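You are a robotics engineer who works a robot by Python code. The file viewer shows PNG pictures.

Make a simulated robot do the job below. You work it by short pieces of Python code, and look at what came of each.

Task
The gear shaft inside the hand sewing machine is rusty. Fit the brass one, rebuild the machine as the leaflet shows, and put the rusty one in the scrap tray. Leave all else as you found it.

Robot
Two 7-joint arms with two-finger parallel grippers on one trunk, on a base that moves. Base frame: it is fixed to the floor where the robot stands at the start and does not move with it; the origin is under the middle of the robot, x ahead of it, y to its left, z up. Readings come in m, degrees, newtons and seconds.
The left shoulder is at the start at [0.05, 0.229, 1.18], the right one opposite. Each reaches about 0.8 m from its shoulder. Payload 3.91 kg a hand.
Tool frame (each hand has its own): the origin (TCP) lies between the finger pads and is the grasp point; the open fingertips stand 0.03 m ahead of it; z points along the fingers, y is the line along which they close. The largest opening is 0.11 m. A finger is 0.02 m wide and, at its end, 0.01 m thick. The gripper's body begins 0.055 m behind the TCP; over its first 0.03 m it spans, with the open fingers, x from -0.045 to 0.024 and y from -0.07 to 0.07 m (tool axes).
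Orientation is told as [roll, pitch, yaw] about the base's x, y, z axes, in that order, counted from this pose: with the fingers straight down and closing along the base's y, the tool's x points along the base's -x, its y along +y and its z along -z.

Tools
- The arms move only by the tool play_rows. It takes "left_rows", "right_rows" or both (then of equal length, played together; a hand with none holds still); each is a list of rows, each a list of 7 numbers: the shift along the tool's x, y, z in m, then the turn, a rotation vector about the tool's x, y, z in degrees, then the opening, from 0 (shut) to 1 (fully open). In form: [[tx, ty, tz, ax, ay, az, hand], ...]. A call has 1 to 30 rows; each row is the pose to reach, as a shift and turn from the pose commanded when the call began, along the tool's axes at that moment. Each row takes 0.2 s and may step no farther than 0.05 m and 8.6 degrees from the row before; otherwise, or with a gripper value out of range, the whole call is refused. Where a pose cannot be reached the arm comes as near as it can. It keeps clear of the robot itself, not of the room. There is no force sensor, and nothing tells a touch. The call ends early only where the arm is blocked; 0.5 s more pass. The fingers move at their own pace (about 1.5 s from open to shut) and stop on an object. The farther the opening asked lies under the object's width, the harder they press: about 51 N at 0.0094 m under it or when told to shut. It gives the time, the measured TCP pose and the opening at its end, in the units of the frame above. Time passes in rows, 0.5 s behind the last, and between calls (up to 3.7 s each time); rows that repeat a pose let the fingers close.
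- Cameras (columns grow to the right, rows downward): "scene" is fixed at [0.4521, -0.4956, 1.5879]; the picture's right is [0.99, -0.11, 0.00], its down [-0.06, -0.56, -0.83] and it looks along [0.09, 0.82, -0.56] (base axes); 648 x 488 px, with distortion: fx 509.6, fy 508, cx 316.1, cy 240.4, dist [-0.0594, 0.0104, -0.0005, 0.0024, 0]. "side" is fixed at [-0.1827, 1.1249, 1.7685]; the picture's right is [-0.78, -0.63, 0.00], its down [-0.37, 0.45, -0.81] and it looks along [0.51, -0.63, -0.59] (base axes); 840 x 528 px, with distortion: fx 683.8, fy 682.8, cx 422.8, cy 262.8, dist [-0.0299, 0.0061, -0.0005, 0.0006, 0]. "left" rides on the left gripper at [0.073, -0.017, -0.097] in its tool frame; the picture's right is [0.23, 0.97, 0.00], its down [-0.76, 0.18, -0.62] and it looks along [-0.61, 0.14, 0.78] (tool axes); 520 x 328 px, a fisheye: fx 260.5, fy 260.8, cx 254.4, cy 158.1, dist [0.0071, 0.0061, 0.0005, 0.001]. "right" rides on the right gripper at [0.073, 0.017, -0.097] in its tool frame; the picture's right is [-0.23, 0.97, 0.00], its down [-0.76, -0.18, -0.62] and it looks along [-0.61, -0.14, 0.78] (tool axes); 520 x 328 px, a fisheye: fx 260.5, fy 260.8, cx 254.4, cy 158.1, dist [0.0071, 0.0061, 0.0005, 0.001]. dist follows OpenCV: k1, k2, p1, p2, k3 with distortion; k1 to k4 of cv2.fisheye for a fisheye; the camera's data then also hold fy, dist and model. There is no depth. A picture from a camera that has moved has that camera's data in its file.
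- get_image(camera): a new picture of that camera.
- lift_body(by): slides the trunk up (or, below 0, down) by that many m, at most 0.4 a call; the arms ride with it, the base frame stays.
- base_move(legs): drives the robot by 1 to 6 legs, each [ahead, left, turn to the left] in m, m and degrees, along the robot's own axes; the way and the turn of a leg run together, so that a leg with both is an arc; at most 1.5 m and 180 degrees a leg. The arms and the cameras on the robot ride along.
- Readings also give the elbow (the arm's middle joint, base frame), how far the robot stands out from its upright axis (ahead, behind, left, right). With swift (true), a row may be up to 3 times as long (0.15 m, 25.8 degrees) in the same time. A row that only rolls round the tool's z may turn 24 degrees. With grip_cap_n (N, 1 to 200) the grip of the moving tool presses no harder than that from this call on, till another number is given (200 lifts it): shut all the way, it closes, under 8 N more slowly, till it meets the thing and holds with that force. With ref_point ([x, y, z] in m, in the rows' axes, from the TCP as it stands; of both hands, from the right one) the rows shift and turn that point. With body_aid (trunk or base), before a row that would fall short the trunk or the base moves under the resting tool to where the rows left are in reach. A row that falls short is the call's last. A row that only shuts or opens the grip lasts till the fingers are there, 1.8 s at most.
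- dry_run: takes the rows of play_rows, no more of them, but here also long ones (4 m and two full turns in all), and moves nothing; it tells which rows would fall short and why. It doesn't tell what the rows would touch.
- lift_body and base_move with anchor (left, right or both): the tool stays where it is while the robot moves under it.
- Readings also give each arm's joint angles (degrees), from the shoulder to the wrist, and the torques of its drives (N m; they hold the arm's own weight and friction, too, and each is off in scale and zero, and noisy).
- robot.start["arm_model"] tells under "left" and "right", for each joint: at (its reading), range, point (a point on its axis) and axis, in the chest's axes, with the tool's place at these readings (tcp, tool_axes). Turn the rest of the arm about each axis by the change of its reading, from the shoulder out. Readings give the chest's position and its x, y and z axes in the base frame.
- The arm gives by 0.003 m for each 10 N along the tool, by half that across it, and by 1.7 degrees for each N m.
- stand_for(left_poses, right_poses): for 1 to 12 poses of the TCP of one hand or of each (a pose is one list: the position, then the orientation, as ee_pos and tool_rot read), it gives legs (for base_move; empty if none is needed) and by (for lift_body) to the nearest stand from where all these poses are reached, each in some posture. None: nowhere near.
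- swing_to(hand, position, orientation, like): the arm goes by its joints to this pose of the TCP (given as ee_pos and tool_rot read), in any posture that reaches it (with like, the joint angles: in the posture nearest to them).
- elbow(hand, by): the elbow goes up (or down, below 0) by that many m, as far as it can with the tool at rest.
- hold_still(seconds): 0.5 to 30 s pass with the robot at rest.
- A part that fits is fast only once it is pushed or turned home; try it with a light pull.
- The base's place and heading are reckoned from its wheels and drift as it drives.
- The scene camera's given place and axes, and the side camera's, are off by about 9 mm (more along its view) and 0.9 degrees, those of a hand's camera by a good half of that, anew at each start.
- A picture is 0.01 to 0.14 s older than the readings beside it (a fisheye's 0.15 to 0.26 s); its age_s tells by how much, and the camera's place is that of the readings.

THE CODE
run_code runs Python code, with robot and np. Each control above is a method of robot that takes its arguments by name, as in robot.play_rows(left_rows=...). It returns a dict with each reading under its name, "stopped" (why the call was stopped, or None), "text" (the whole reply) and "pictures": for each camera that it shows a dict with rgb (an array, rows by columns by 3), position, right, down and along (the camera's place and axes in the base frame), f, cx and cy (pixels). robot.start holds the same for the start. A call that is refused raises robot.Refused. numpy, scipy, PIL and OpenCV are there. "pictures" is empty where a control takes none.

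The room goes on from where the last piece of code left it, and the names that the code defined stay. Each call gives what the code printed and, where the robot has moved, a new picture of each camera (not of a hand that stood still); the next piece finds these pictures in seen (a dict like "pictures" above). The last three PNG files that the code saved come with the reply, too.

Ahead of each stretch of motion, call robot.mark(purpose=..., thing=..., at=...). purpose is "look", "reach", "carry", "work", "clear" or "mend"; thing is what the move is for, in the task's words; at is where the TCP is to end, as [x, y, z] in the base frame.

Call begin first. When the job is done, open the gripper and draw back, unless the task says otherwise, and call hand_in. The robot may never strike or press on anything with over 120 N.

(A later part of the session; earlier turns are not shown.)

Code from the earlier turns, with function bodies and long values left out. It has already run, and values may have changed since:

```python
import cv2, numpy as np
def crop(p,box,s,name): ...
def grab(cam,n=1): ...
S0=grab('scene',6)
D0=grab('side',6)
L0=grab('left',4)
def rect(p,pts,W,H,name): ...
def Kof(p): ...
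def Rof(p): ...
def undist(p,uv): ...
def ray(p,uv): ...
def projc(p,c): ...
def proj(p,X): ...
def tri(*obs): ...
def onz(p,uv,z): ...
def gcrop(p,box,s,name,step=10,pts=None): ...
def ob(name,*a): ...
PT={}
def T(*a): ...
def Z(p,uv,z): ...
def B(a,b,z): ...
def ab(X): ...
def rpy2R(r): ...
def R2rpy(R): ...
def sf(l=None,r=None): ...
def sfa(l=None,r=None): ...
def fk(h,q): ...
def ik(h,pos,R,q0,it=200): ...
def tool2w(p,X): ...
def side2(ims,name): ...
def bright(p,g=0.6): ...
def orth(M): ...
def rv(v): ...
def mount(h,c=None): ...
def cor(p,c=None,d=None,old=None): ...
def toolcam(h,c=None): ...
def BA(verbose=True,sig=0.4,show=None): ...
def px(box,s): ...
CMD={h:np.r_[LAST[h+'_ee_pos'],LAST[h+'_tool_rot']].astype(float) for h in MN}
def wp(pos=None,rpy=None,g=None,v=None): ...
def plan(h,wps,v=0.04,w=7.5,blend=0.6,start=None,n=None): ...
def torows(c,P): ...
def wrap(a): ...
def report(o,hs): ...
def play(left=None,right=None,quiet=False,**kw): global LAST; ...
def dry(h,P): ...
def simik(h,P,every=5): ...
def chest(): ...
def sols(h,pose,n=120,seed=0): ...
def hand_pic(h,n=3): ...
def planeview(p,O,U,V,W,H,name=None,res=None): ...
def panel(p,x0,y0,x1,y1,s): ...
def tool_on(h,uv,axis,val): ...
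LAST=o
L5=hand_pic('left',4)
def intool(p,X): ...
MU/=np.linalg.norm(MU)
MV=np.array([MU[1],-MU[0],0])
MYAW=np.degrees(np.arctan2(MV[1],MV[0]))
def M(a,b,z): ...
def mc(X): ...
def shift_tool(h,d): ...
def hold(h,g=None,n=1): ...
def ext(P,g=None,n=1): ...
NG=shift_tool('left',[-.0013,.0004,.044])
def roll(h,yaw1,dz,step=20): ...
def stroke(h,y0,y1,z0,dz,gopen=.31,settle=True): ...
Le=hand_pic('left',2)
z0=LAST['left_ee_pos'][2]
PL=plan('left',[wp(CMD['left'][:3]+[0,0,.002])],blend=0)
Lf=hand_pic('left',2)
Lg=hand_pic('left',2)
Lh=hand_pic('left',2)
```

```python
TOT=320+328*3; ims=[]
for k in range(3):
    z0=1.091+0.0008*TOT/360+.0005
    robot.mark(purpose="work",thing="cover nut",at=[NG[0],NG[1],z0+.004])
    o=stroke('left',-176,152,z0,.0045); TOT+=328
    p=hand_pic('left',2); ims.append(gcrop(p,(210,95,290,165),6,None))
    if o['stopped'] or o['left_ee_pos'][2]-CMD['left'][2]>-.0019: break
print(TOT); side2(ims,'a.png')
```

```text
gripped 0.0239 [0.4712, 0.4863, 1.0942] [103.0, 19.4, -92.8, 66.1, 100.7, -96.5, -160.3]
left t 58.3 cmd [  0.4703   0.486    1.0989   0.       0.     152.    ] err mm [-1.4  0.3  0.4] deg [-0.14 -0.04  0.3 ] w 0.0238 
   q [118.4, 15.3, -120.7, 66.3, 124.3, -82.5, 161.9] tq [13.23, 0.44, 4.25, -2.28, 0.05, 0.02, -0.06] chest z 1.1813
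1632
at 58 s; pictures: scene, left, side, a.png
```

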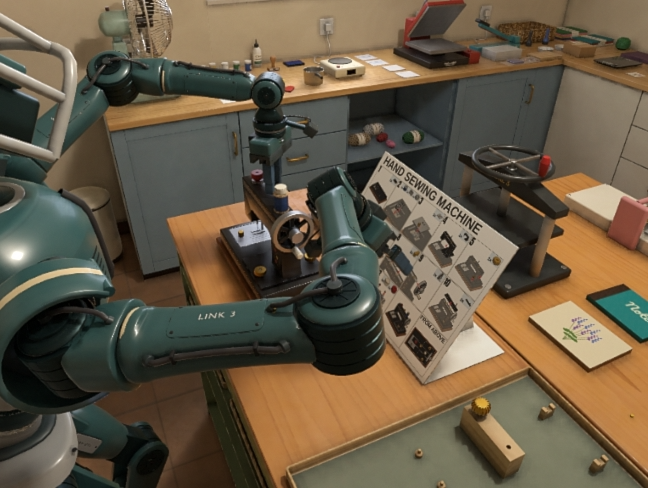

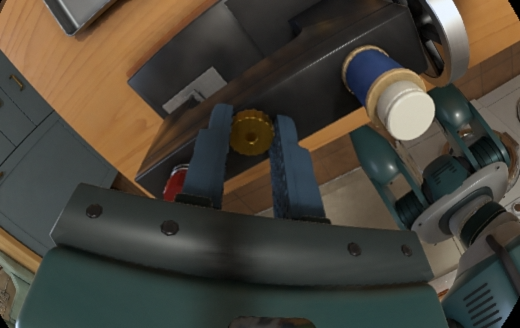

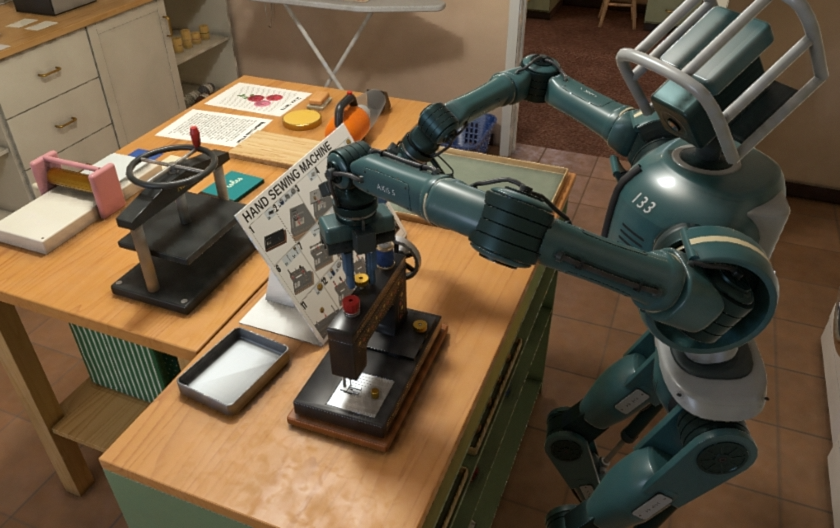

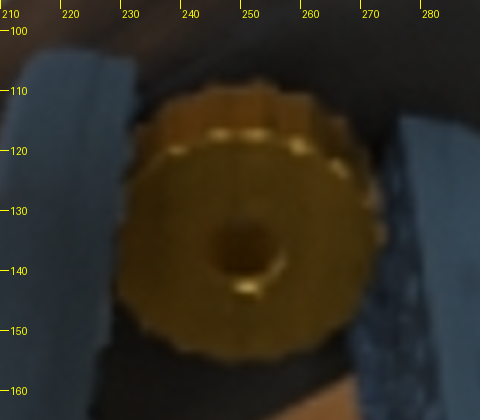

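```python
u=px((160,40),6)
for n,uv in dict(a=u(128,180),b=u(1068,88)).items(): print('wood',n,mc(Z(L0,uv,.872)),ab(Z(L0,uv,.872)))
print('table',T((S0,(335,181)),(D0,(99,459))), T((S0,(325,261)),(D0,(322,345.5))))
NP=B(.435,.43,.8937)
robot.mark(purpose="carry",thing="cover nut",at=NP.tolist())
P1=plan('left',[wp([NG[0],NG[1],1.122])],v=.015)
play(left=ext(P1)); L6=hand_pic('left',3); NUP=CMD['left'].copy()
P2=plan('left',[wp(B(.46,.41,1.125),[0,0,140]),wp(NP+[0,0,.03],[0,0,125]),wp(NP,v=.012)])
simik('left',P2); dry('left',P2)
gcrop(L6,(130,20,400,220),5,'a.png',pts=proj(cor(L6),[PT[k] for k in PT]))
```

```text
wood a [-0.0927 -0.0822  0.872 ] [0.4943 0.1629 0.872 ]
wood b [-0.0898  0.2331  0.872 ] [0.486  0.4781 0.872 ]
table (array([0.6746, 0.905 , 0.8595]), [[0.0, -0.0], [0.0, 0.0]]) (array([0.586 , 0.4881, 0.8599]), [[0.2, -0.1], [0.2, 0.2]])
left t 59.2 cmd [  0.4703   0.486    1.122    0.       0.     152.    ] err mm [ 1.4 -0.2  0.6] deg [-0.23 -0.22 -0.  ] w 0.0238 
   q [119.8, 14.9, -119.4, 64.4, 124.9, -85.5, 161.1] tq [12.94, -0.3, 4.38, -2.82, 0.02, -0.07, -0.12] chest z 1.1813
0 [  0.457   0.49    1.122   0.      0.    150.984] [ 121.   18. -120.   69.  124.  -85.  161.] 0 elbow [0.309 0.455 1.328]
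5 [  0.312   0.531   1.09    0.      0.    137.44 ] [ 130.   46. -125.  104.  116.  -81.  154.] 0 elbow [0.199 0.564 1.32 ]
10 [  0.287   0.54    0.92    0.      0.    125.191] [ 113.   48. -134.  109.   97.  -61.  147.] 0 elbow [0.219 0.581 1.254]
13 [  0.287   0.54    0.894   0.      0.    125.   ] [ 110.   47. -135.  108.   95.  -58.  148.] 0 elbow [0.228 0.579 1.242]
every row is in reach
at 59 s; pictures: scene, left, side, a.png
```

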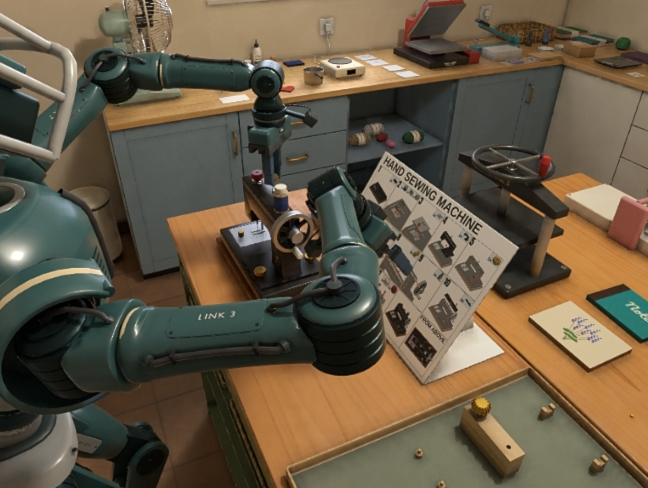

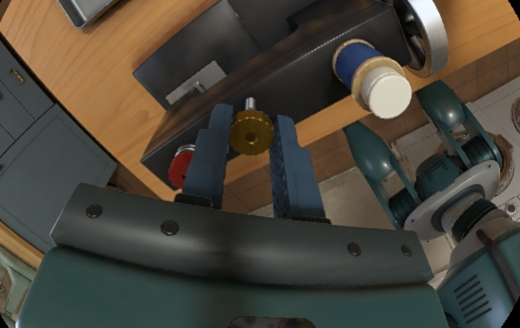

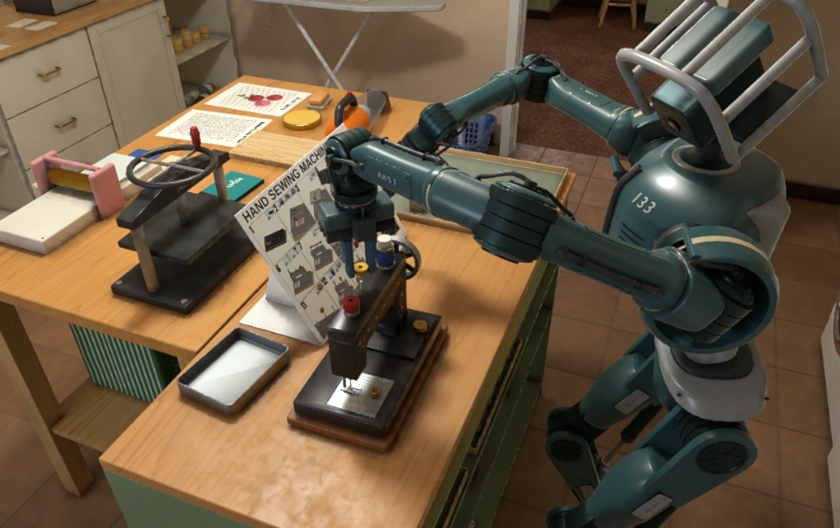

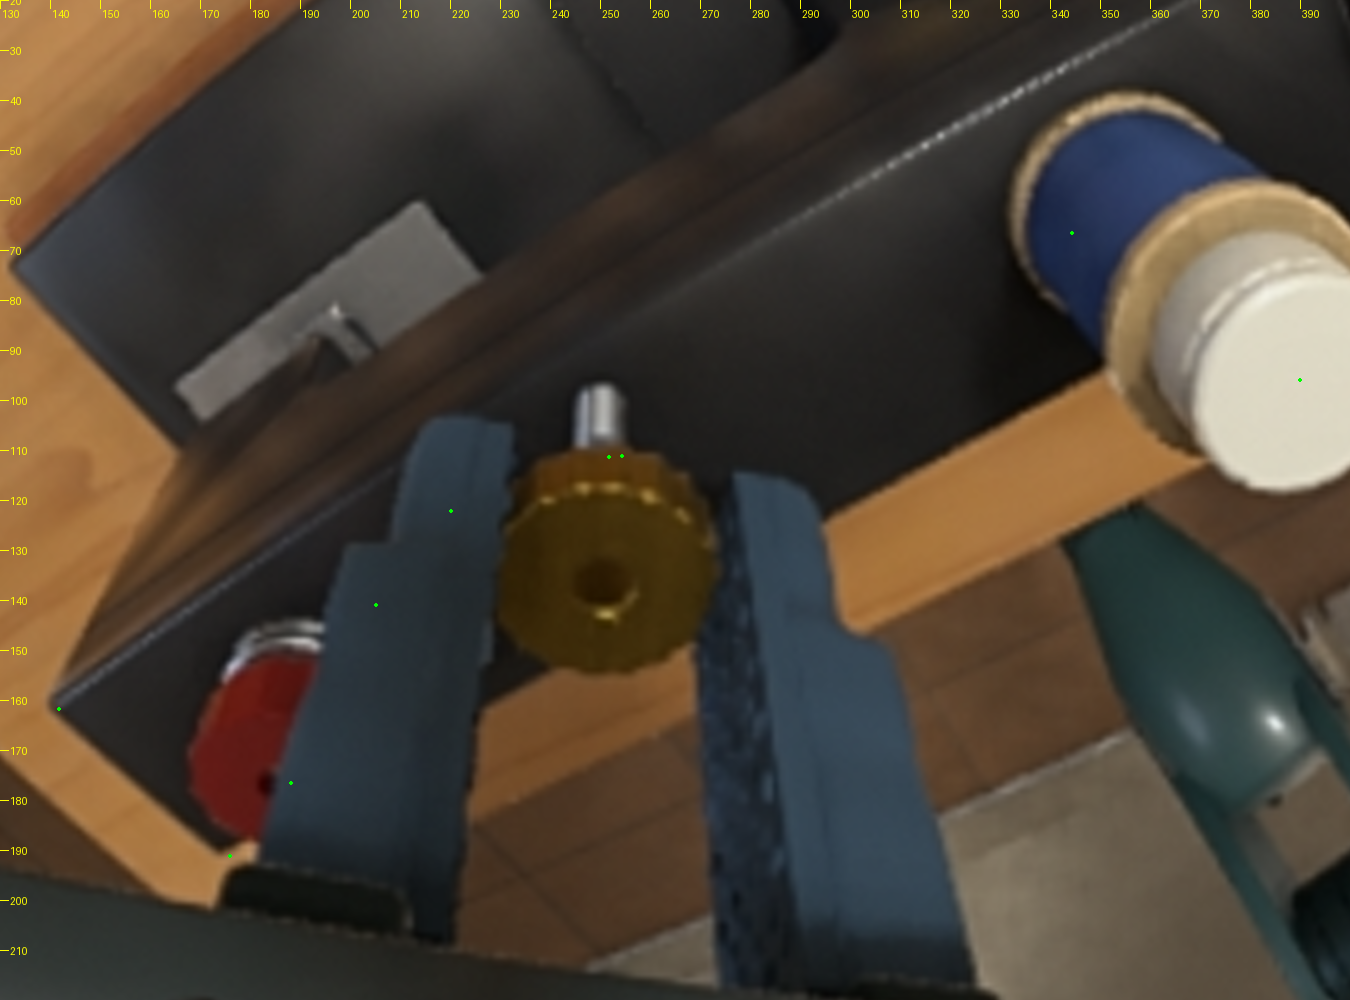

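```python
play(left=ext(P2)); L7=hand_pic('left',2); NUTP=CMD['left'].copy()
def onMV(p,uv,a):
    q=cor(p); d=ray(q,uv); return mc(q['position']+d*(a-mc(q['position'])[0])/(d@MV))
def onMU(p,uv,b):
    q=cor(p); d=ray(q,uv); return mc(q['position']+d*(b-mc(q['position'])[1])/(d@MU))
u=px((100,0),5)
print([onMV(L5,u(*a),.022) for a in ((600,351),(900,358),(300,360),(900,413))])
print(onMU(D0,px((280,225),5.5)(330,642),.184))
print(mc(Z(L5,u(1478,455),1.0565)))
gcrop(L7,(130,20,400,220),4,'a.png')
```

```text
left t 62.6 cmd [  0.2865   0.5404   0.8937   0.       0.     125.    ] err mm [-2.6 -1.6  1.1] deg [0.08 0.06 0.2 ] w 0.0238 
   q [102.9, 51.1, -124.7, 108.3, 90.2, -64.3, 148.3] tq [9.27, -2.12, 5.23, -0.49, 0.06, 0.03, -0.14] chest z 1.1795
[array([0.022 , 0.1003, 1.0377]), array([0.022 , 0.0532, 1.0379]), array([0.022 , 0.1499, 1.0381]), array([0.022 , 0.0553, 1.0614])]
[0.0015 0.184  1.0338]
[ 0.0214 -0.0401  1.0565]
at 63 s; pictures: scene, left, side, a.png
```

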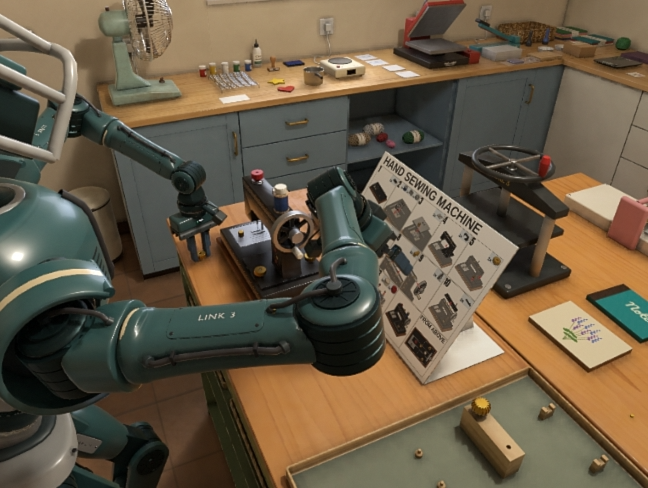

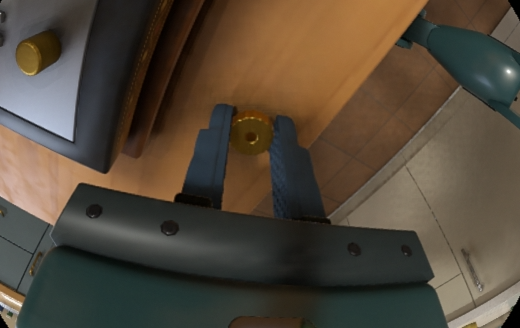

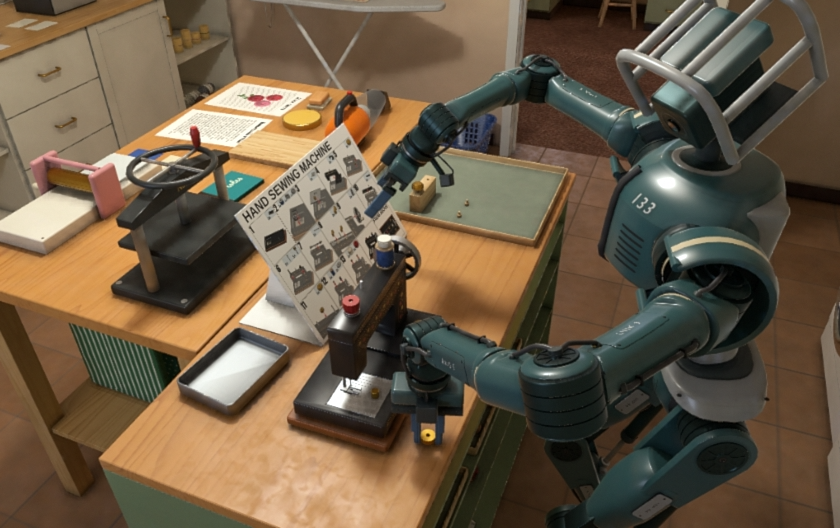

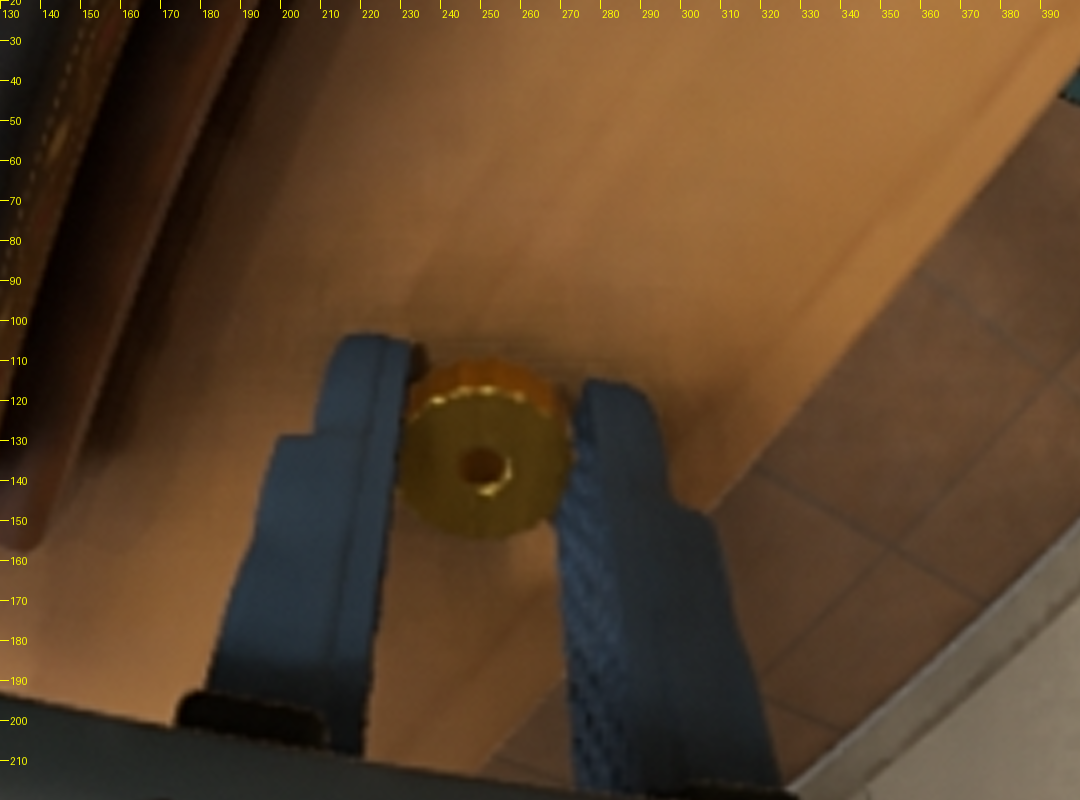

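```python
robot.mark(purpose="clear",thing="cover nut",at=(CMD['left'][:3]+[0,0,.05]).tolist())
play(left=hold('left',.33,2),quiet=True); L8=hand_pic('left',2)
CG=M(0,.066,1.070)
robot.mark(purpose="reach",thing="top cover",at=CG.tolist())
PL=plan('left',[wp(CMD['left'][:3]+[0,0,.04],v=.03),wp(B(.45,.39,1.15),[0,0,112],.53),wp(CG+[0,0,.08],[0,0,MYAW+90]),wp(CG+[0,0,.04],v=.025)])
simik('left',PL); dry('left',PL)
play(left=ext(PL)); L9=hand_pic('left',3)
side2([gcrop(L7,(200,80,300,180),5,None),gcrop(L8,(200,80,300,180),5,None)],'a.png')
outl=[M(a,b,1.0565) for a in(-.022,.022) for b in np.linspace(-.04,.184,15)]
gcrop(bright(L9,.7),(130,0,400,220),5,'b.png',pts=proj(cor(L9),outl+[PT[k] for k in ('red','cap','nut')]))
```

```text
0 [  0.287   0.54    0.905   0.      0.    124.998] [ 104.   51. -124.  108.   91.  -66.  148.] 0 elbow [0.213 0.591 1.219]
5 [  0.305   0.517   1.083   0.      0.    116.013] [ 122.   49. -113.  107.  110.  -86.  138.] 0 elbow [0.201 0.577 1.287]
10 [  0.436   0.479   1.149   0.      0.    109.863] [ 119.   22. -107.   74.  117.  -93.  126.] 0 elbow [0.3   0.477 1.316]
13 [  0.461   0.474   1.11    0.      0.    109.427] [ 114.   19. -109.   70.  115.  -89.  125.] 0 elbow [0.32  0.462 1.297]
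every row is in reach
left t 66.6 cmd [  0.461    0.4738   1.11     0.       0.     109.4272] err mm [ 0.3 -0.3  2.9] deg [-0.19 -0.07  0.07] w 0.0581 
   q [114.0, 18.9, -107.7, 69.7, 114.6, -89.4, 125.0] tq [12.57, 0.24, 4.79, -1.58, -0.06, 0.05, -0.04] chest z 1.181
at 67 s; pictures: scene, left, side, a.png, b.png
```

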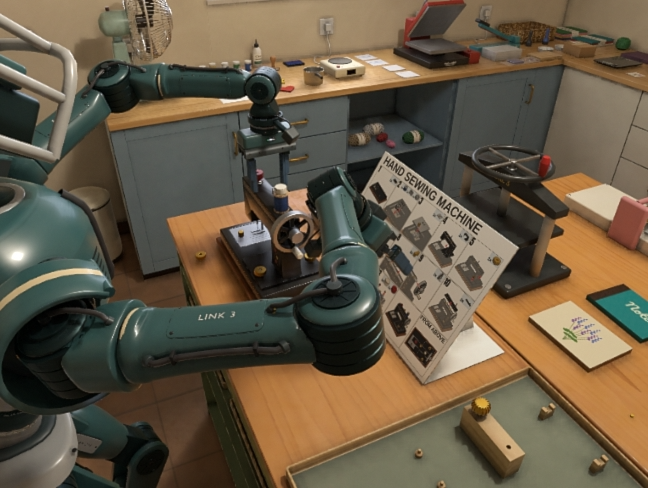

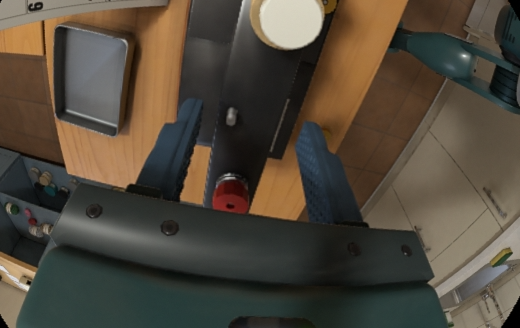

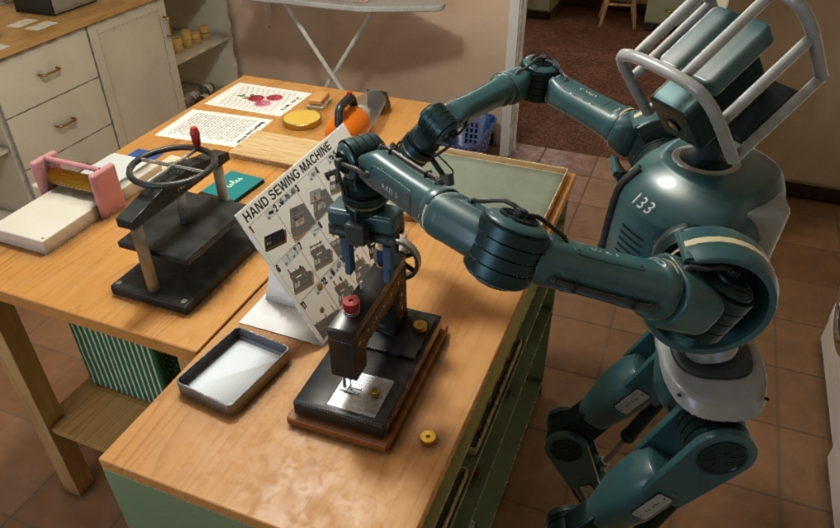

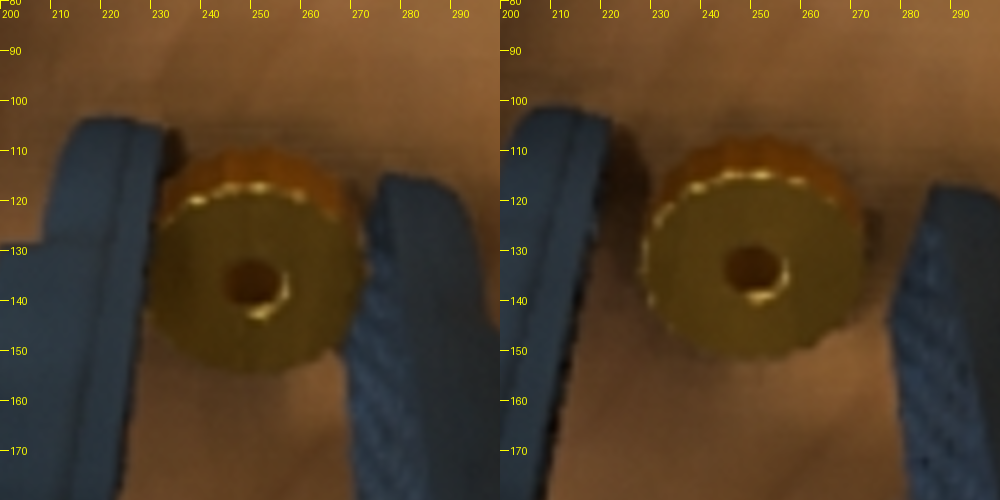

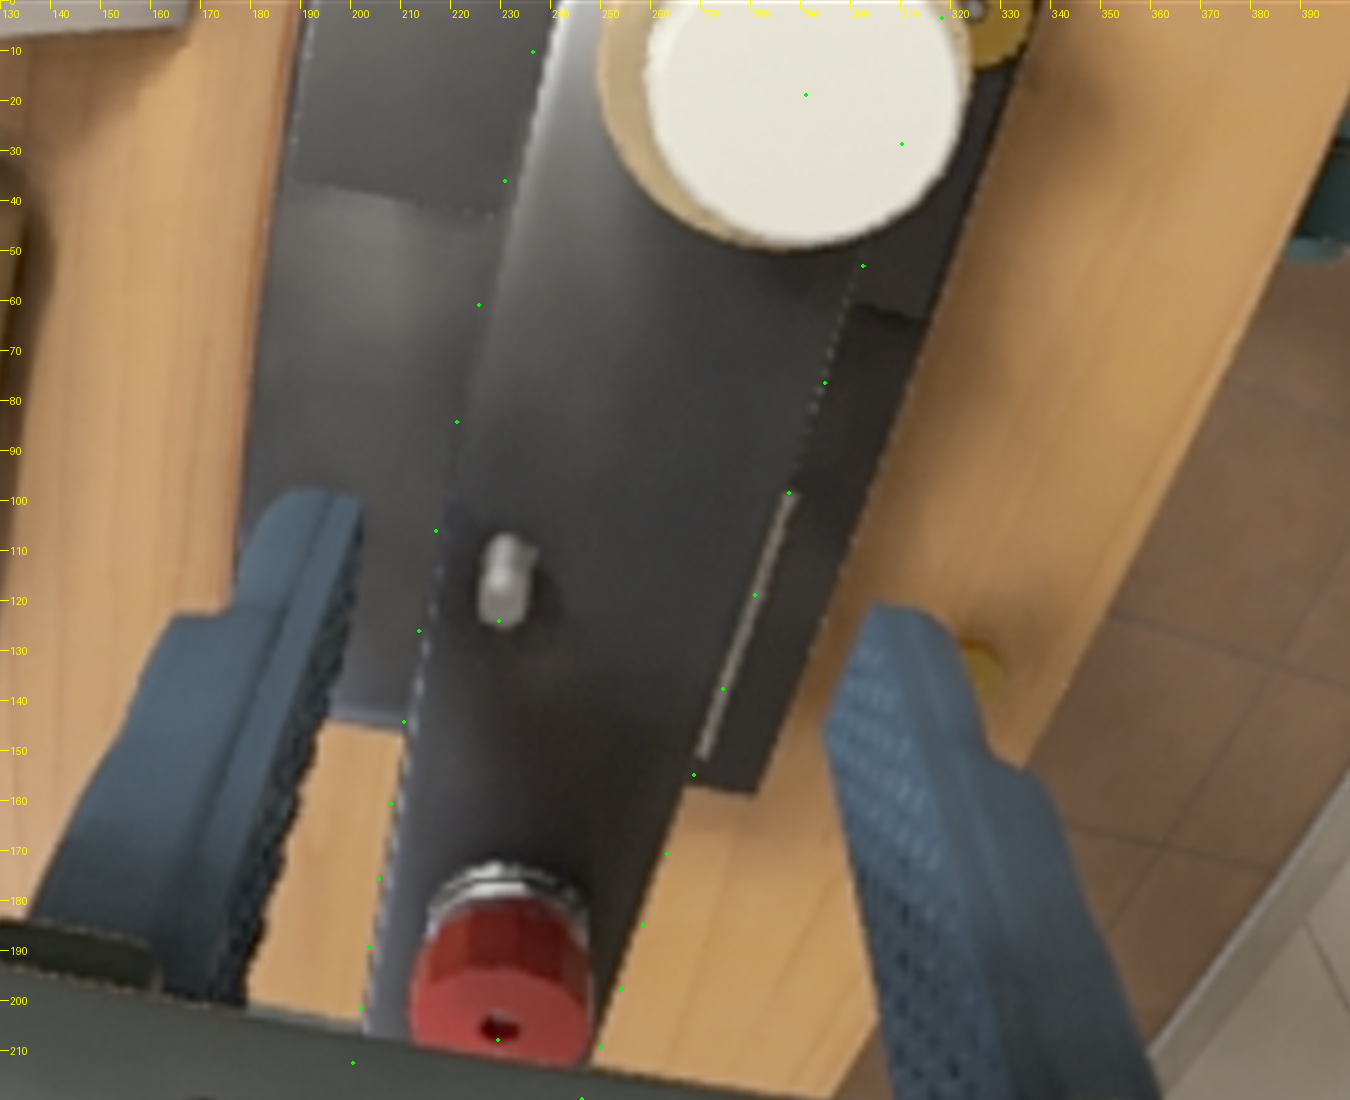

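```python
CG=M(0,.066,1.069)
PL=plan('left',[wp(CG,None,.5)],v=.02)
play(left=ext(ext(PL),0,1),grip_cap_n=45); COVG=CMD['left'].copy()
L10=hand_pic('left',3); S10=grab('scene',3); S10['cam']='scene'
robot.mark(purpose="carry",thing="top cover",at=(CG+[0,0,.006]).tolist())
PL=plan('left',[wp(CG+[0,0,.006])],v=.003,blend=0)
play(left=ext(PL,n=2)); L11=hand_pic('left',3)
side2([gcrop(bright(L10,.7),(170,0,350,220),4,None),gcrop(bright(L11,.7),(170,0,350,220),4,None)],'a.png')
```

```text
left t 68.7 cmd [  0.461    0.4738   1.069    0.       0.     109.4272] err mm [-0.7  0.5  0.3] deg [-0.22  0.03  0.07] w 0.0437 
   q [111.2, 19.5, -110.2, 72.3, 113.1, -84.4, 126.1] tq [12.64, -0.51, 4.85, -1.79, 0.05, -0.08, -0.1] chest z 1.1783
left t 69.8 cmd [  0.461    0.4738   1.075    0.       0.     109.4272] err mm [ 0.9  0.8 -0.7] deg [-0.32 -0.01  0.07] w 0.0437 
   q [111.4, 19.5, -109.9, 72.1, 113.3, -84.9, 126.0] tq [13.93, -0.47, 5.55, -2.1, 0.01, -0.02, -0.07] chest z 1.1783
at 70 s; pictures: scene, left, side, a.png
```

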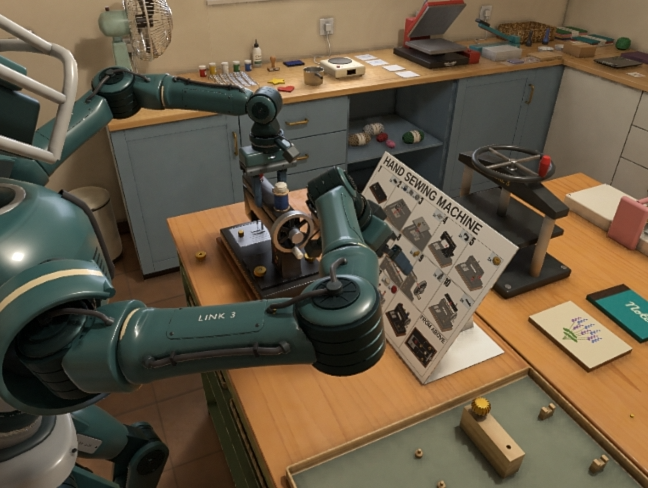

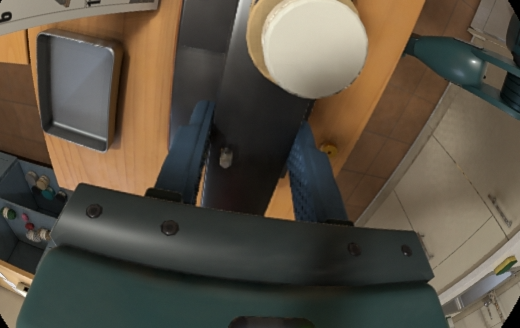

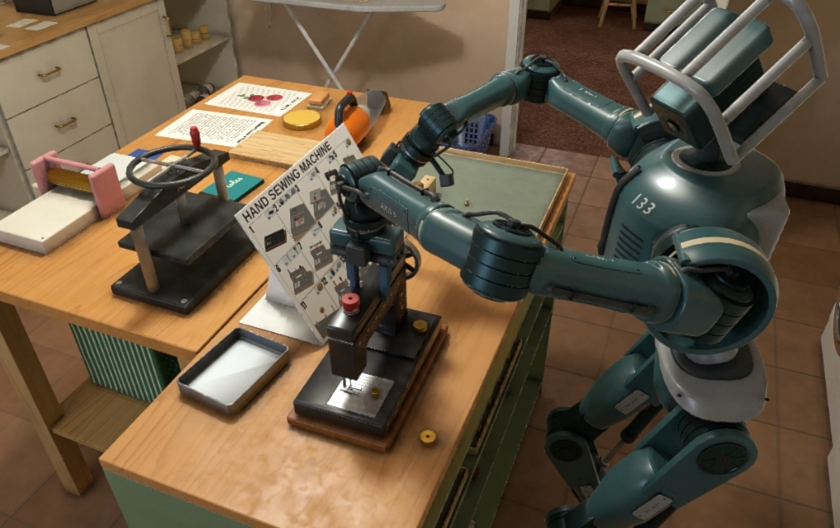

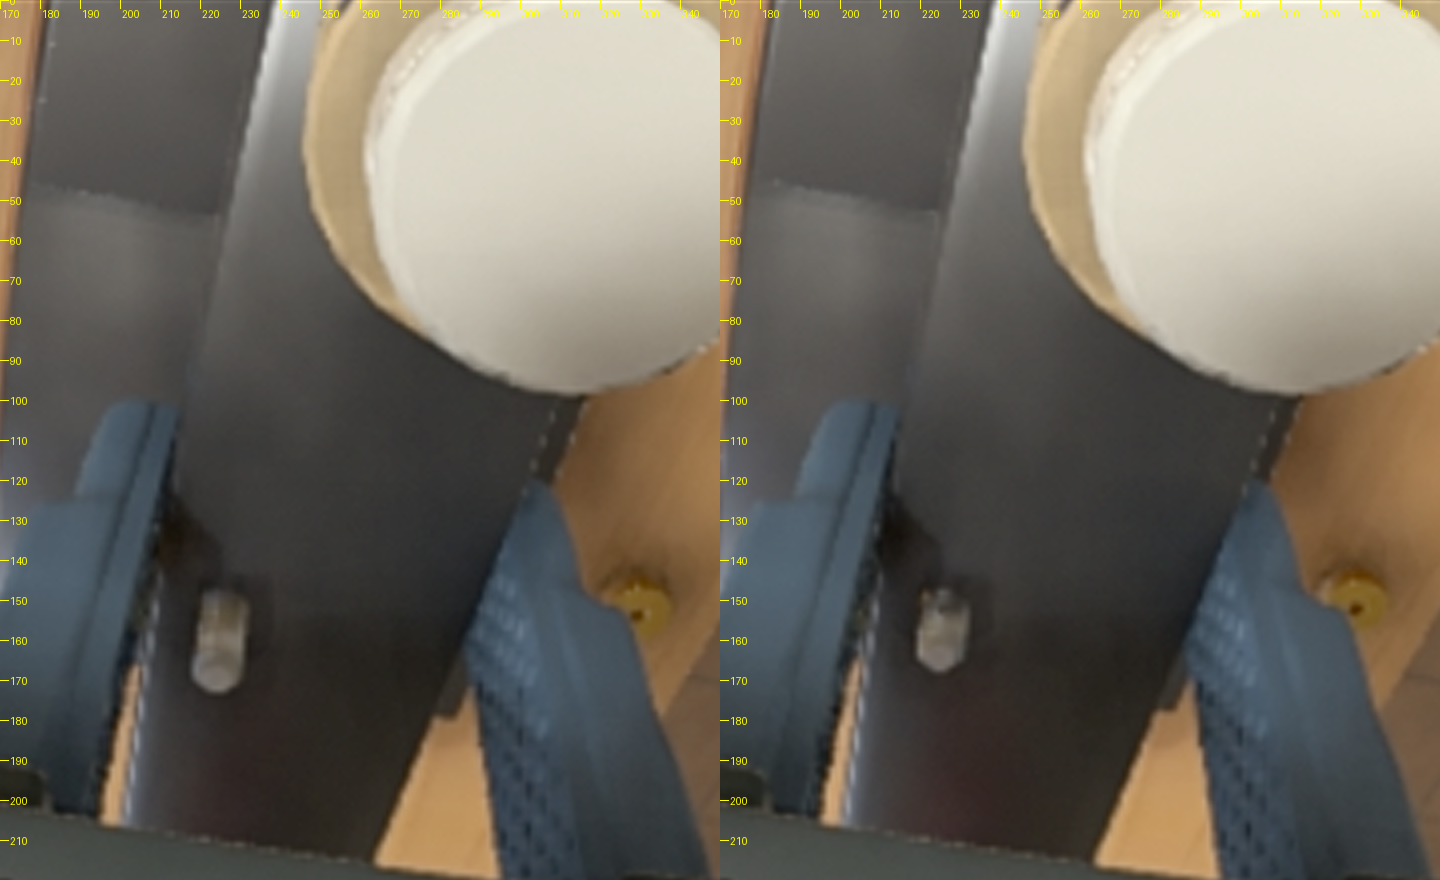

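```python
CP=B(.55,.575,.8895)
robot.mark(purpose="carry",thing="top cover",at=CP.tolist())
PL=plan('left',[wp(CG+[0,0,.023])],v=.008,blend=.3)
play(left=ext(PL)); L12=hand_pic('left',4); S12=grab('scene',4); D12=grab('side',4); S12['cam']='scene'; D12['cam']='side'
PL=plan('left',[wp(CG+[0,0,.06],v=.015),wp(CG+[0,0,.075],v=.02),wp(B(.55,.56,1.135),[0,0,17.4]),wp(B(.55,.575,.93)),wp(CP+[0,0,.008],v=.016)],v=.035)
simik('left',PL); dry('left',PL)
play(left=ext(PL)); L13=hand_pic('left',2)
S13=grab('scene',4); D13=grab('side',4); S13['cam']='scene'; D13['cam']='side'
gcrop(bright(S13,.7),(225,165,325,255),10,'a.png'); gcrop(bright(D13,.7),(320,225,430,365),8,'b.png')
```

```text
left t 70.8 cmd [  0.461    0.4738   1.092    0.       0.     109.4272] err mm [0.2 1.8 0.3] deg [-0.32 -0.01  0.07] w 0.0437 
   q [112.8, 19.3, -108.8, 71.0, 114.1, -87.2, 125.6] tq [14.31, 0.52, 5.61, -2.25, -0.07, -0.12, -0.12] chest z 1.1783
0 [  0.461   0.474   1.098   0.      0.    109.427] [ 113.   19. -109.   71.  114.  -88.  125.] 0 elbow [0.321 0.464 1.291]
5 [ 0.444  0.511  1.143  0.     0.    94.256] [ 116.   23. -106.   68.  114.  -94.  105.] 0 elbow [0.305 0.48  1.302]
10 [ 0.402  0.602  1.139  0.     0.    57.01 ] [ 114.   33. -105.   67.  109.  -97.   57.] 0 elbow [0.275 0.526 1.285]
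15 [ 0.361  0.692  1.132  0.     0.    20.467] [ 112.   40. -104.   58.  104.  -99.    6.] 0 elbow [0.255 0.55  1.268]
20 [ 0.354  0.71   0.973  0.     0.    17.4  ] [  97.   44. -107.   63.  100.  -82.    3.] 0 elbow [0.252 0.568 1.202]
24 [ 0.353  0.713  0.898  0.     0.    17.4  ] [  89.   42. -108.   59.   99.  -74.    1.] 0 elbow [0.261 0.563 1.169]
every row is in reach
left t 76.3 cmd [ 0.3529  0.7132  0.8975  0.      0.     17.4   ] err mm [0.3 0.2 2. ] deg [ 0.35 -0.1   0.  ] w 0.0437 
   q [89.0, 42.2, -108.0, 59.4, 98.8, -73.6, 2.0] tq [14.16, 0.3, 5.26, -0.63, 0.0, -0.05, -0.03] chest z 1.1801
at 76 s; pictures: scene, left, side, a.png, b.png
```

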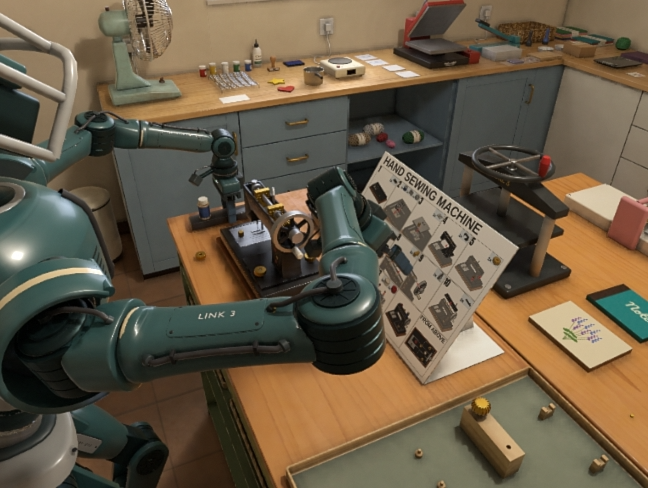

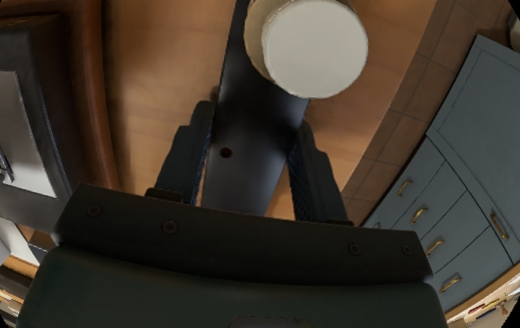

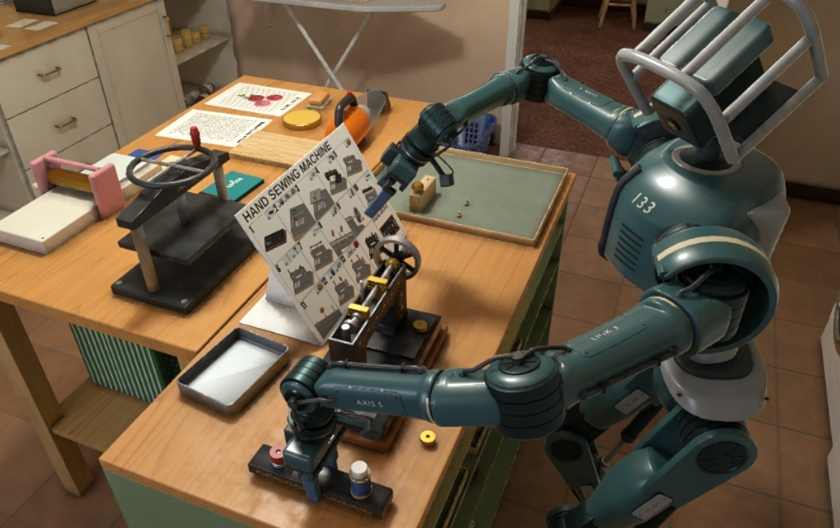

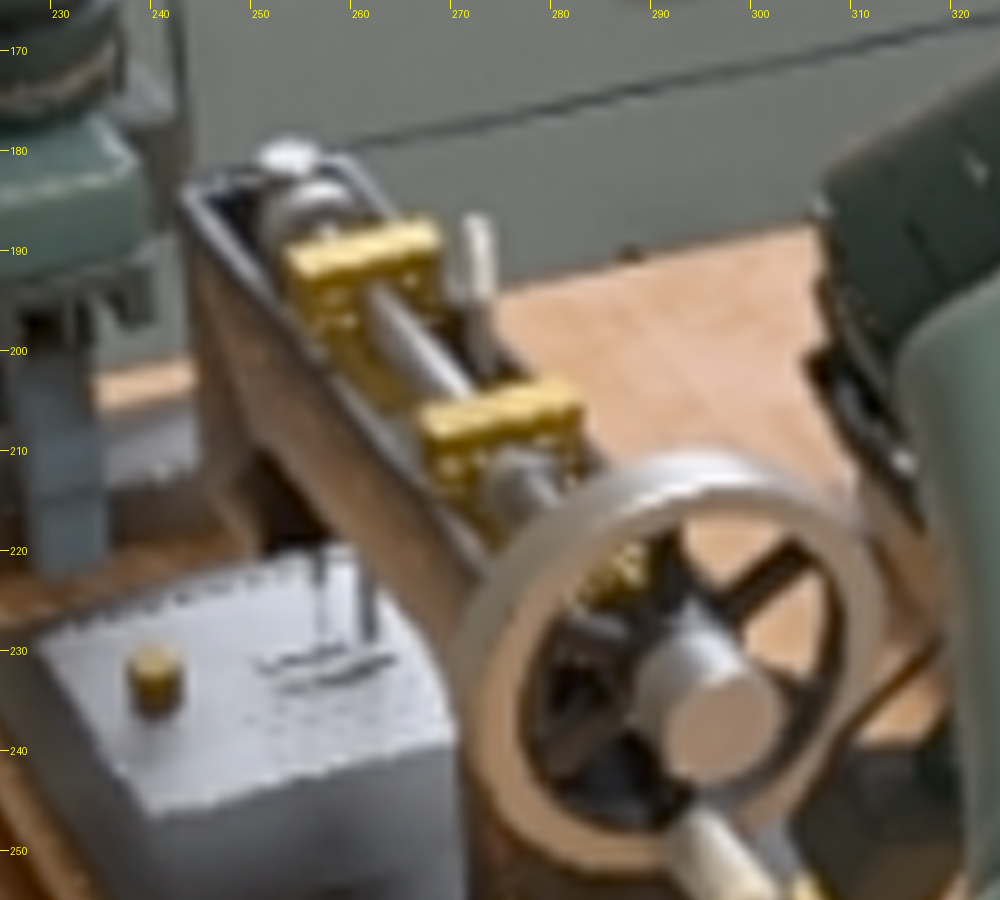

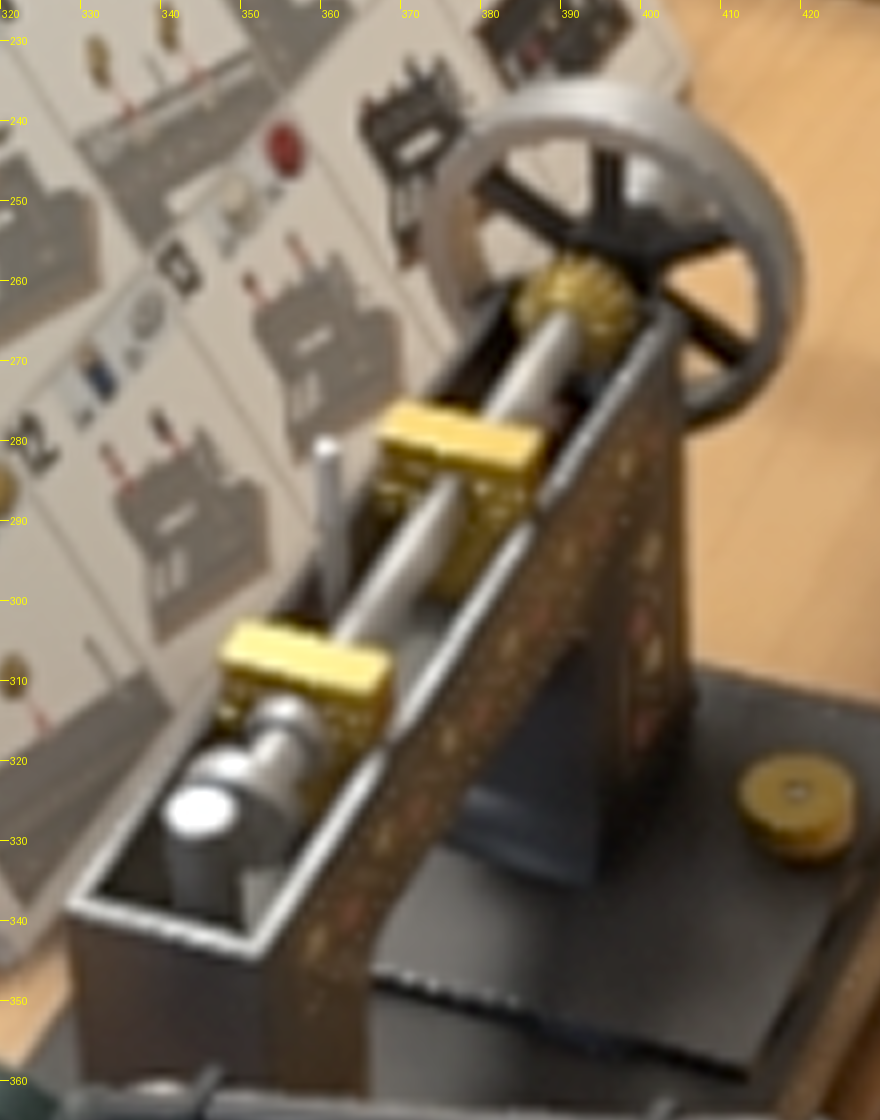

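```python
PL=plan('left',[wp(CP)],v=.004,blend=0)
play(left=ext(PL,n=2)); L14=hand_pic('left',2)
side2([gcrop(bright(L13,.6),(150,60,350,220),3.6,None),gcrop(bright(L14,.6),(150,60,350,220),3.6,None)],'a.png')
```

```text
left t 77.3 cmd [ 0.3529  0.7132  0.8895  0.      0.     17.4   ] err mm [-0.3  0.7  2.7] deg [0.1  0.03 0.1 ] w 0.0437 
   q [87.9, 41.7, -107.7, 58.2, 98.8, -73.1, 1.5] tq [11.93, 0.08, 4.01, -0.28, 0.06, 0.0, -0.06] chest z 1.1802
at 77 s; pictures: scene, left, side, a.png
```

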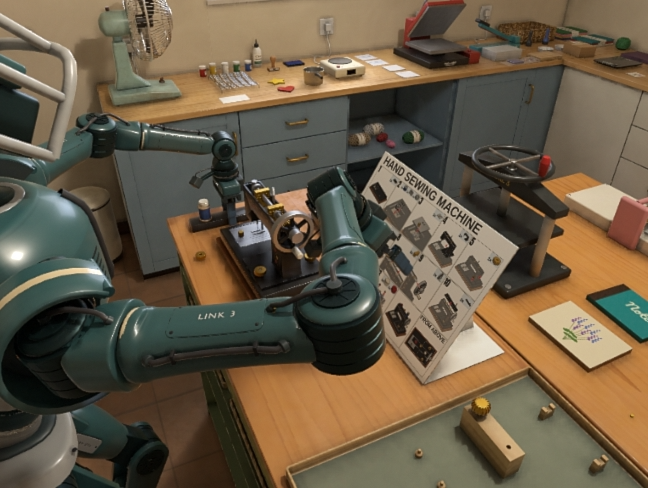

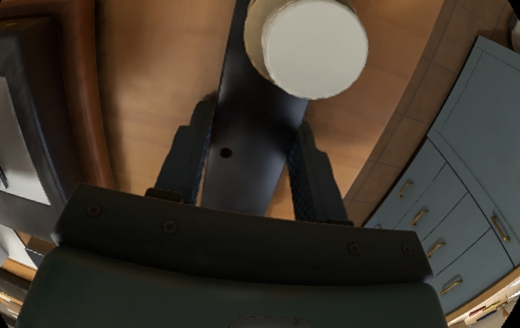

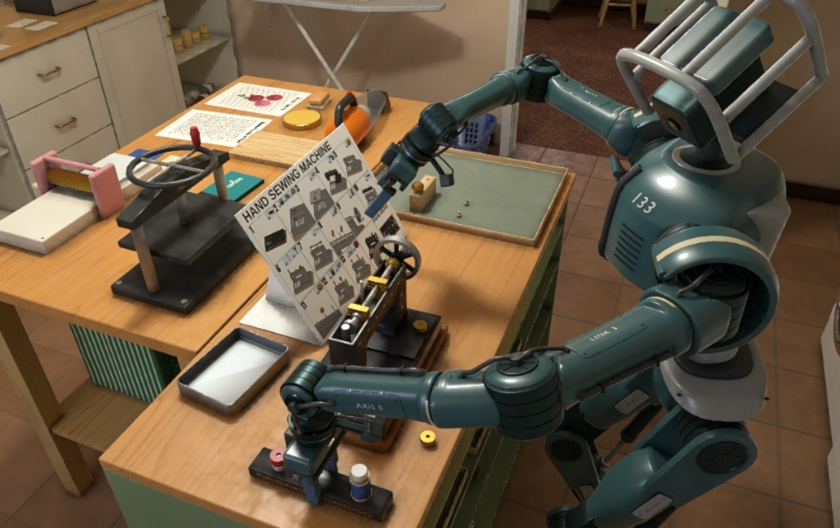

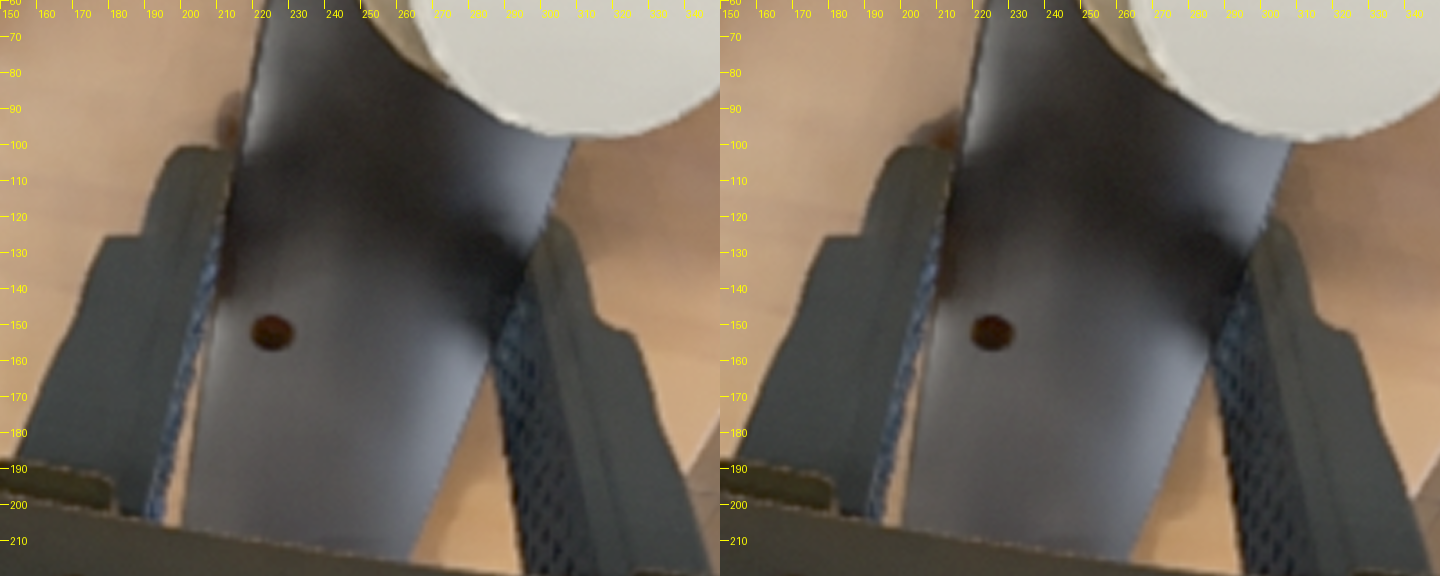

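```python
COVP=CMD['left'].copy()
us=px((225,165),10); ud=px((320,225),8)
print('capA',mc(T((S13,us(365,248)),(D13,ud(305,657)))[0]),'capB',mc(T((S13,us(500,403)),(D13,ud(460,432)))[0]),'needle',mc(T((S13,us(290,157)),(D13,ud(200,810)))[0]),'stud',mc(T((S13,us(479,222)),(D13,ud(327,448)))[0]))
robot.mark(purpose="clear",thing="top cover",at=(CP+[0,0,.1]).tolist())
play(left=hold('left',.53,2),quiet=True); L15=hand_pic('left',3)
tg=M(0,.11,1.115)
robot.mark(purpose="reach",thing="bearing cap (head end)",at=tg.tolist())
PL=plan('left',[wp(CP+[0,0,.11],v=.035),wp(B(.555,.54,1.13),[0,0,-5]),wp(tg+[0,0,.02],[0,0,MYAW-90],.46),wp(tg,v=.02)],w=8)
simik('left',PL); dry('left',PL)
play(left=ext(PL)); L16=hand_pic('left',4)
side2([gcrop(bright(L14,.6),(150,60,350,220),3.6,None),gcrop(bright(L15,.6),(150,60,350,220),3.6,None)],'a.png')
gcrop(bright(L16,.75),(170,0,340,220),6,'b.png')
```

```text
capA [0.0002 0.1142 1.0494] capB [-0.0003  0.0344  1.0498] needle [0.0007 0.164  1.0494] stud [0.0121 0.0742 1.0714]
0 [ 0.353  0.713  0.902  0.     0.    17.4  ] [  89.   42. -108.   59.   99.  -74.    2.] 0 elbow [0.26  0.564 1.171]
5 [0.361 0.696 1.071 0.    0.    5.094] [ 106.   42. -104.   63.  102.  -93.   -7.] 0 elbow [0.253 0.562 1.242]
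10 [  0.399   0.616   1.132   0.      0.    -30.947] [110.  35. -99.  66. 104. -99. -32.] 0 elbow [0.276 0.534 1.27 ]
15 [  0.443   0.522   1.132   0.      0.    -67.99 ] [109.  25. -96.  68. 105. -99. -56.] 0 elbow [0.311 0.493 1.272]
17 [  0.446   0.515   1.115   0.      0.    -70.573] [107.  25. -96.  70. 104. -97. -57.] 0 elbow [0.314 0.493 1.265]
every row is in reach
left t 82.0 cmd [  0.4464   0.5153   1.115    0.       0.     -70.5728] err mm [ 0.1 -0.6  0. ] deg [ 0.19  0.07 -0.13] w 0.0509 
   q [107.6, 24.8, -96.6, 69.5, 104.4, -96.6, -57.6] tq [12.93, -0.29, 5.08, -0.98, -0.06, 0.01, -0.05] chest z 1.1804
at 82 s; pictures: scene, left, side, a.png, b.png
```

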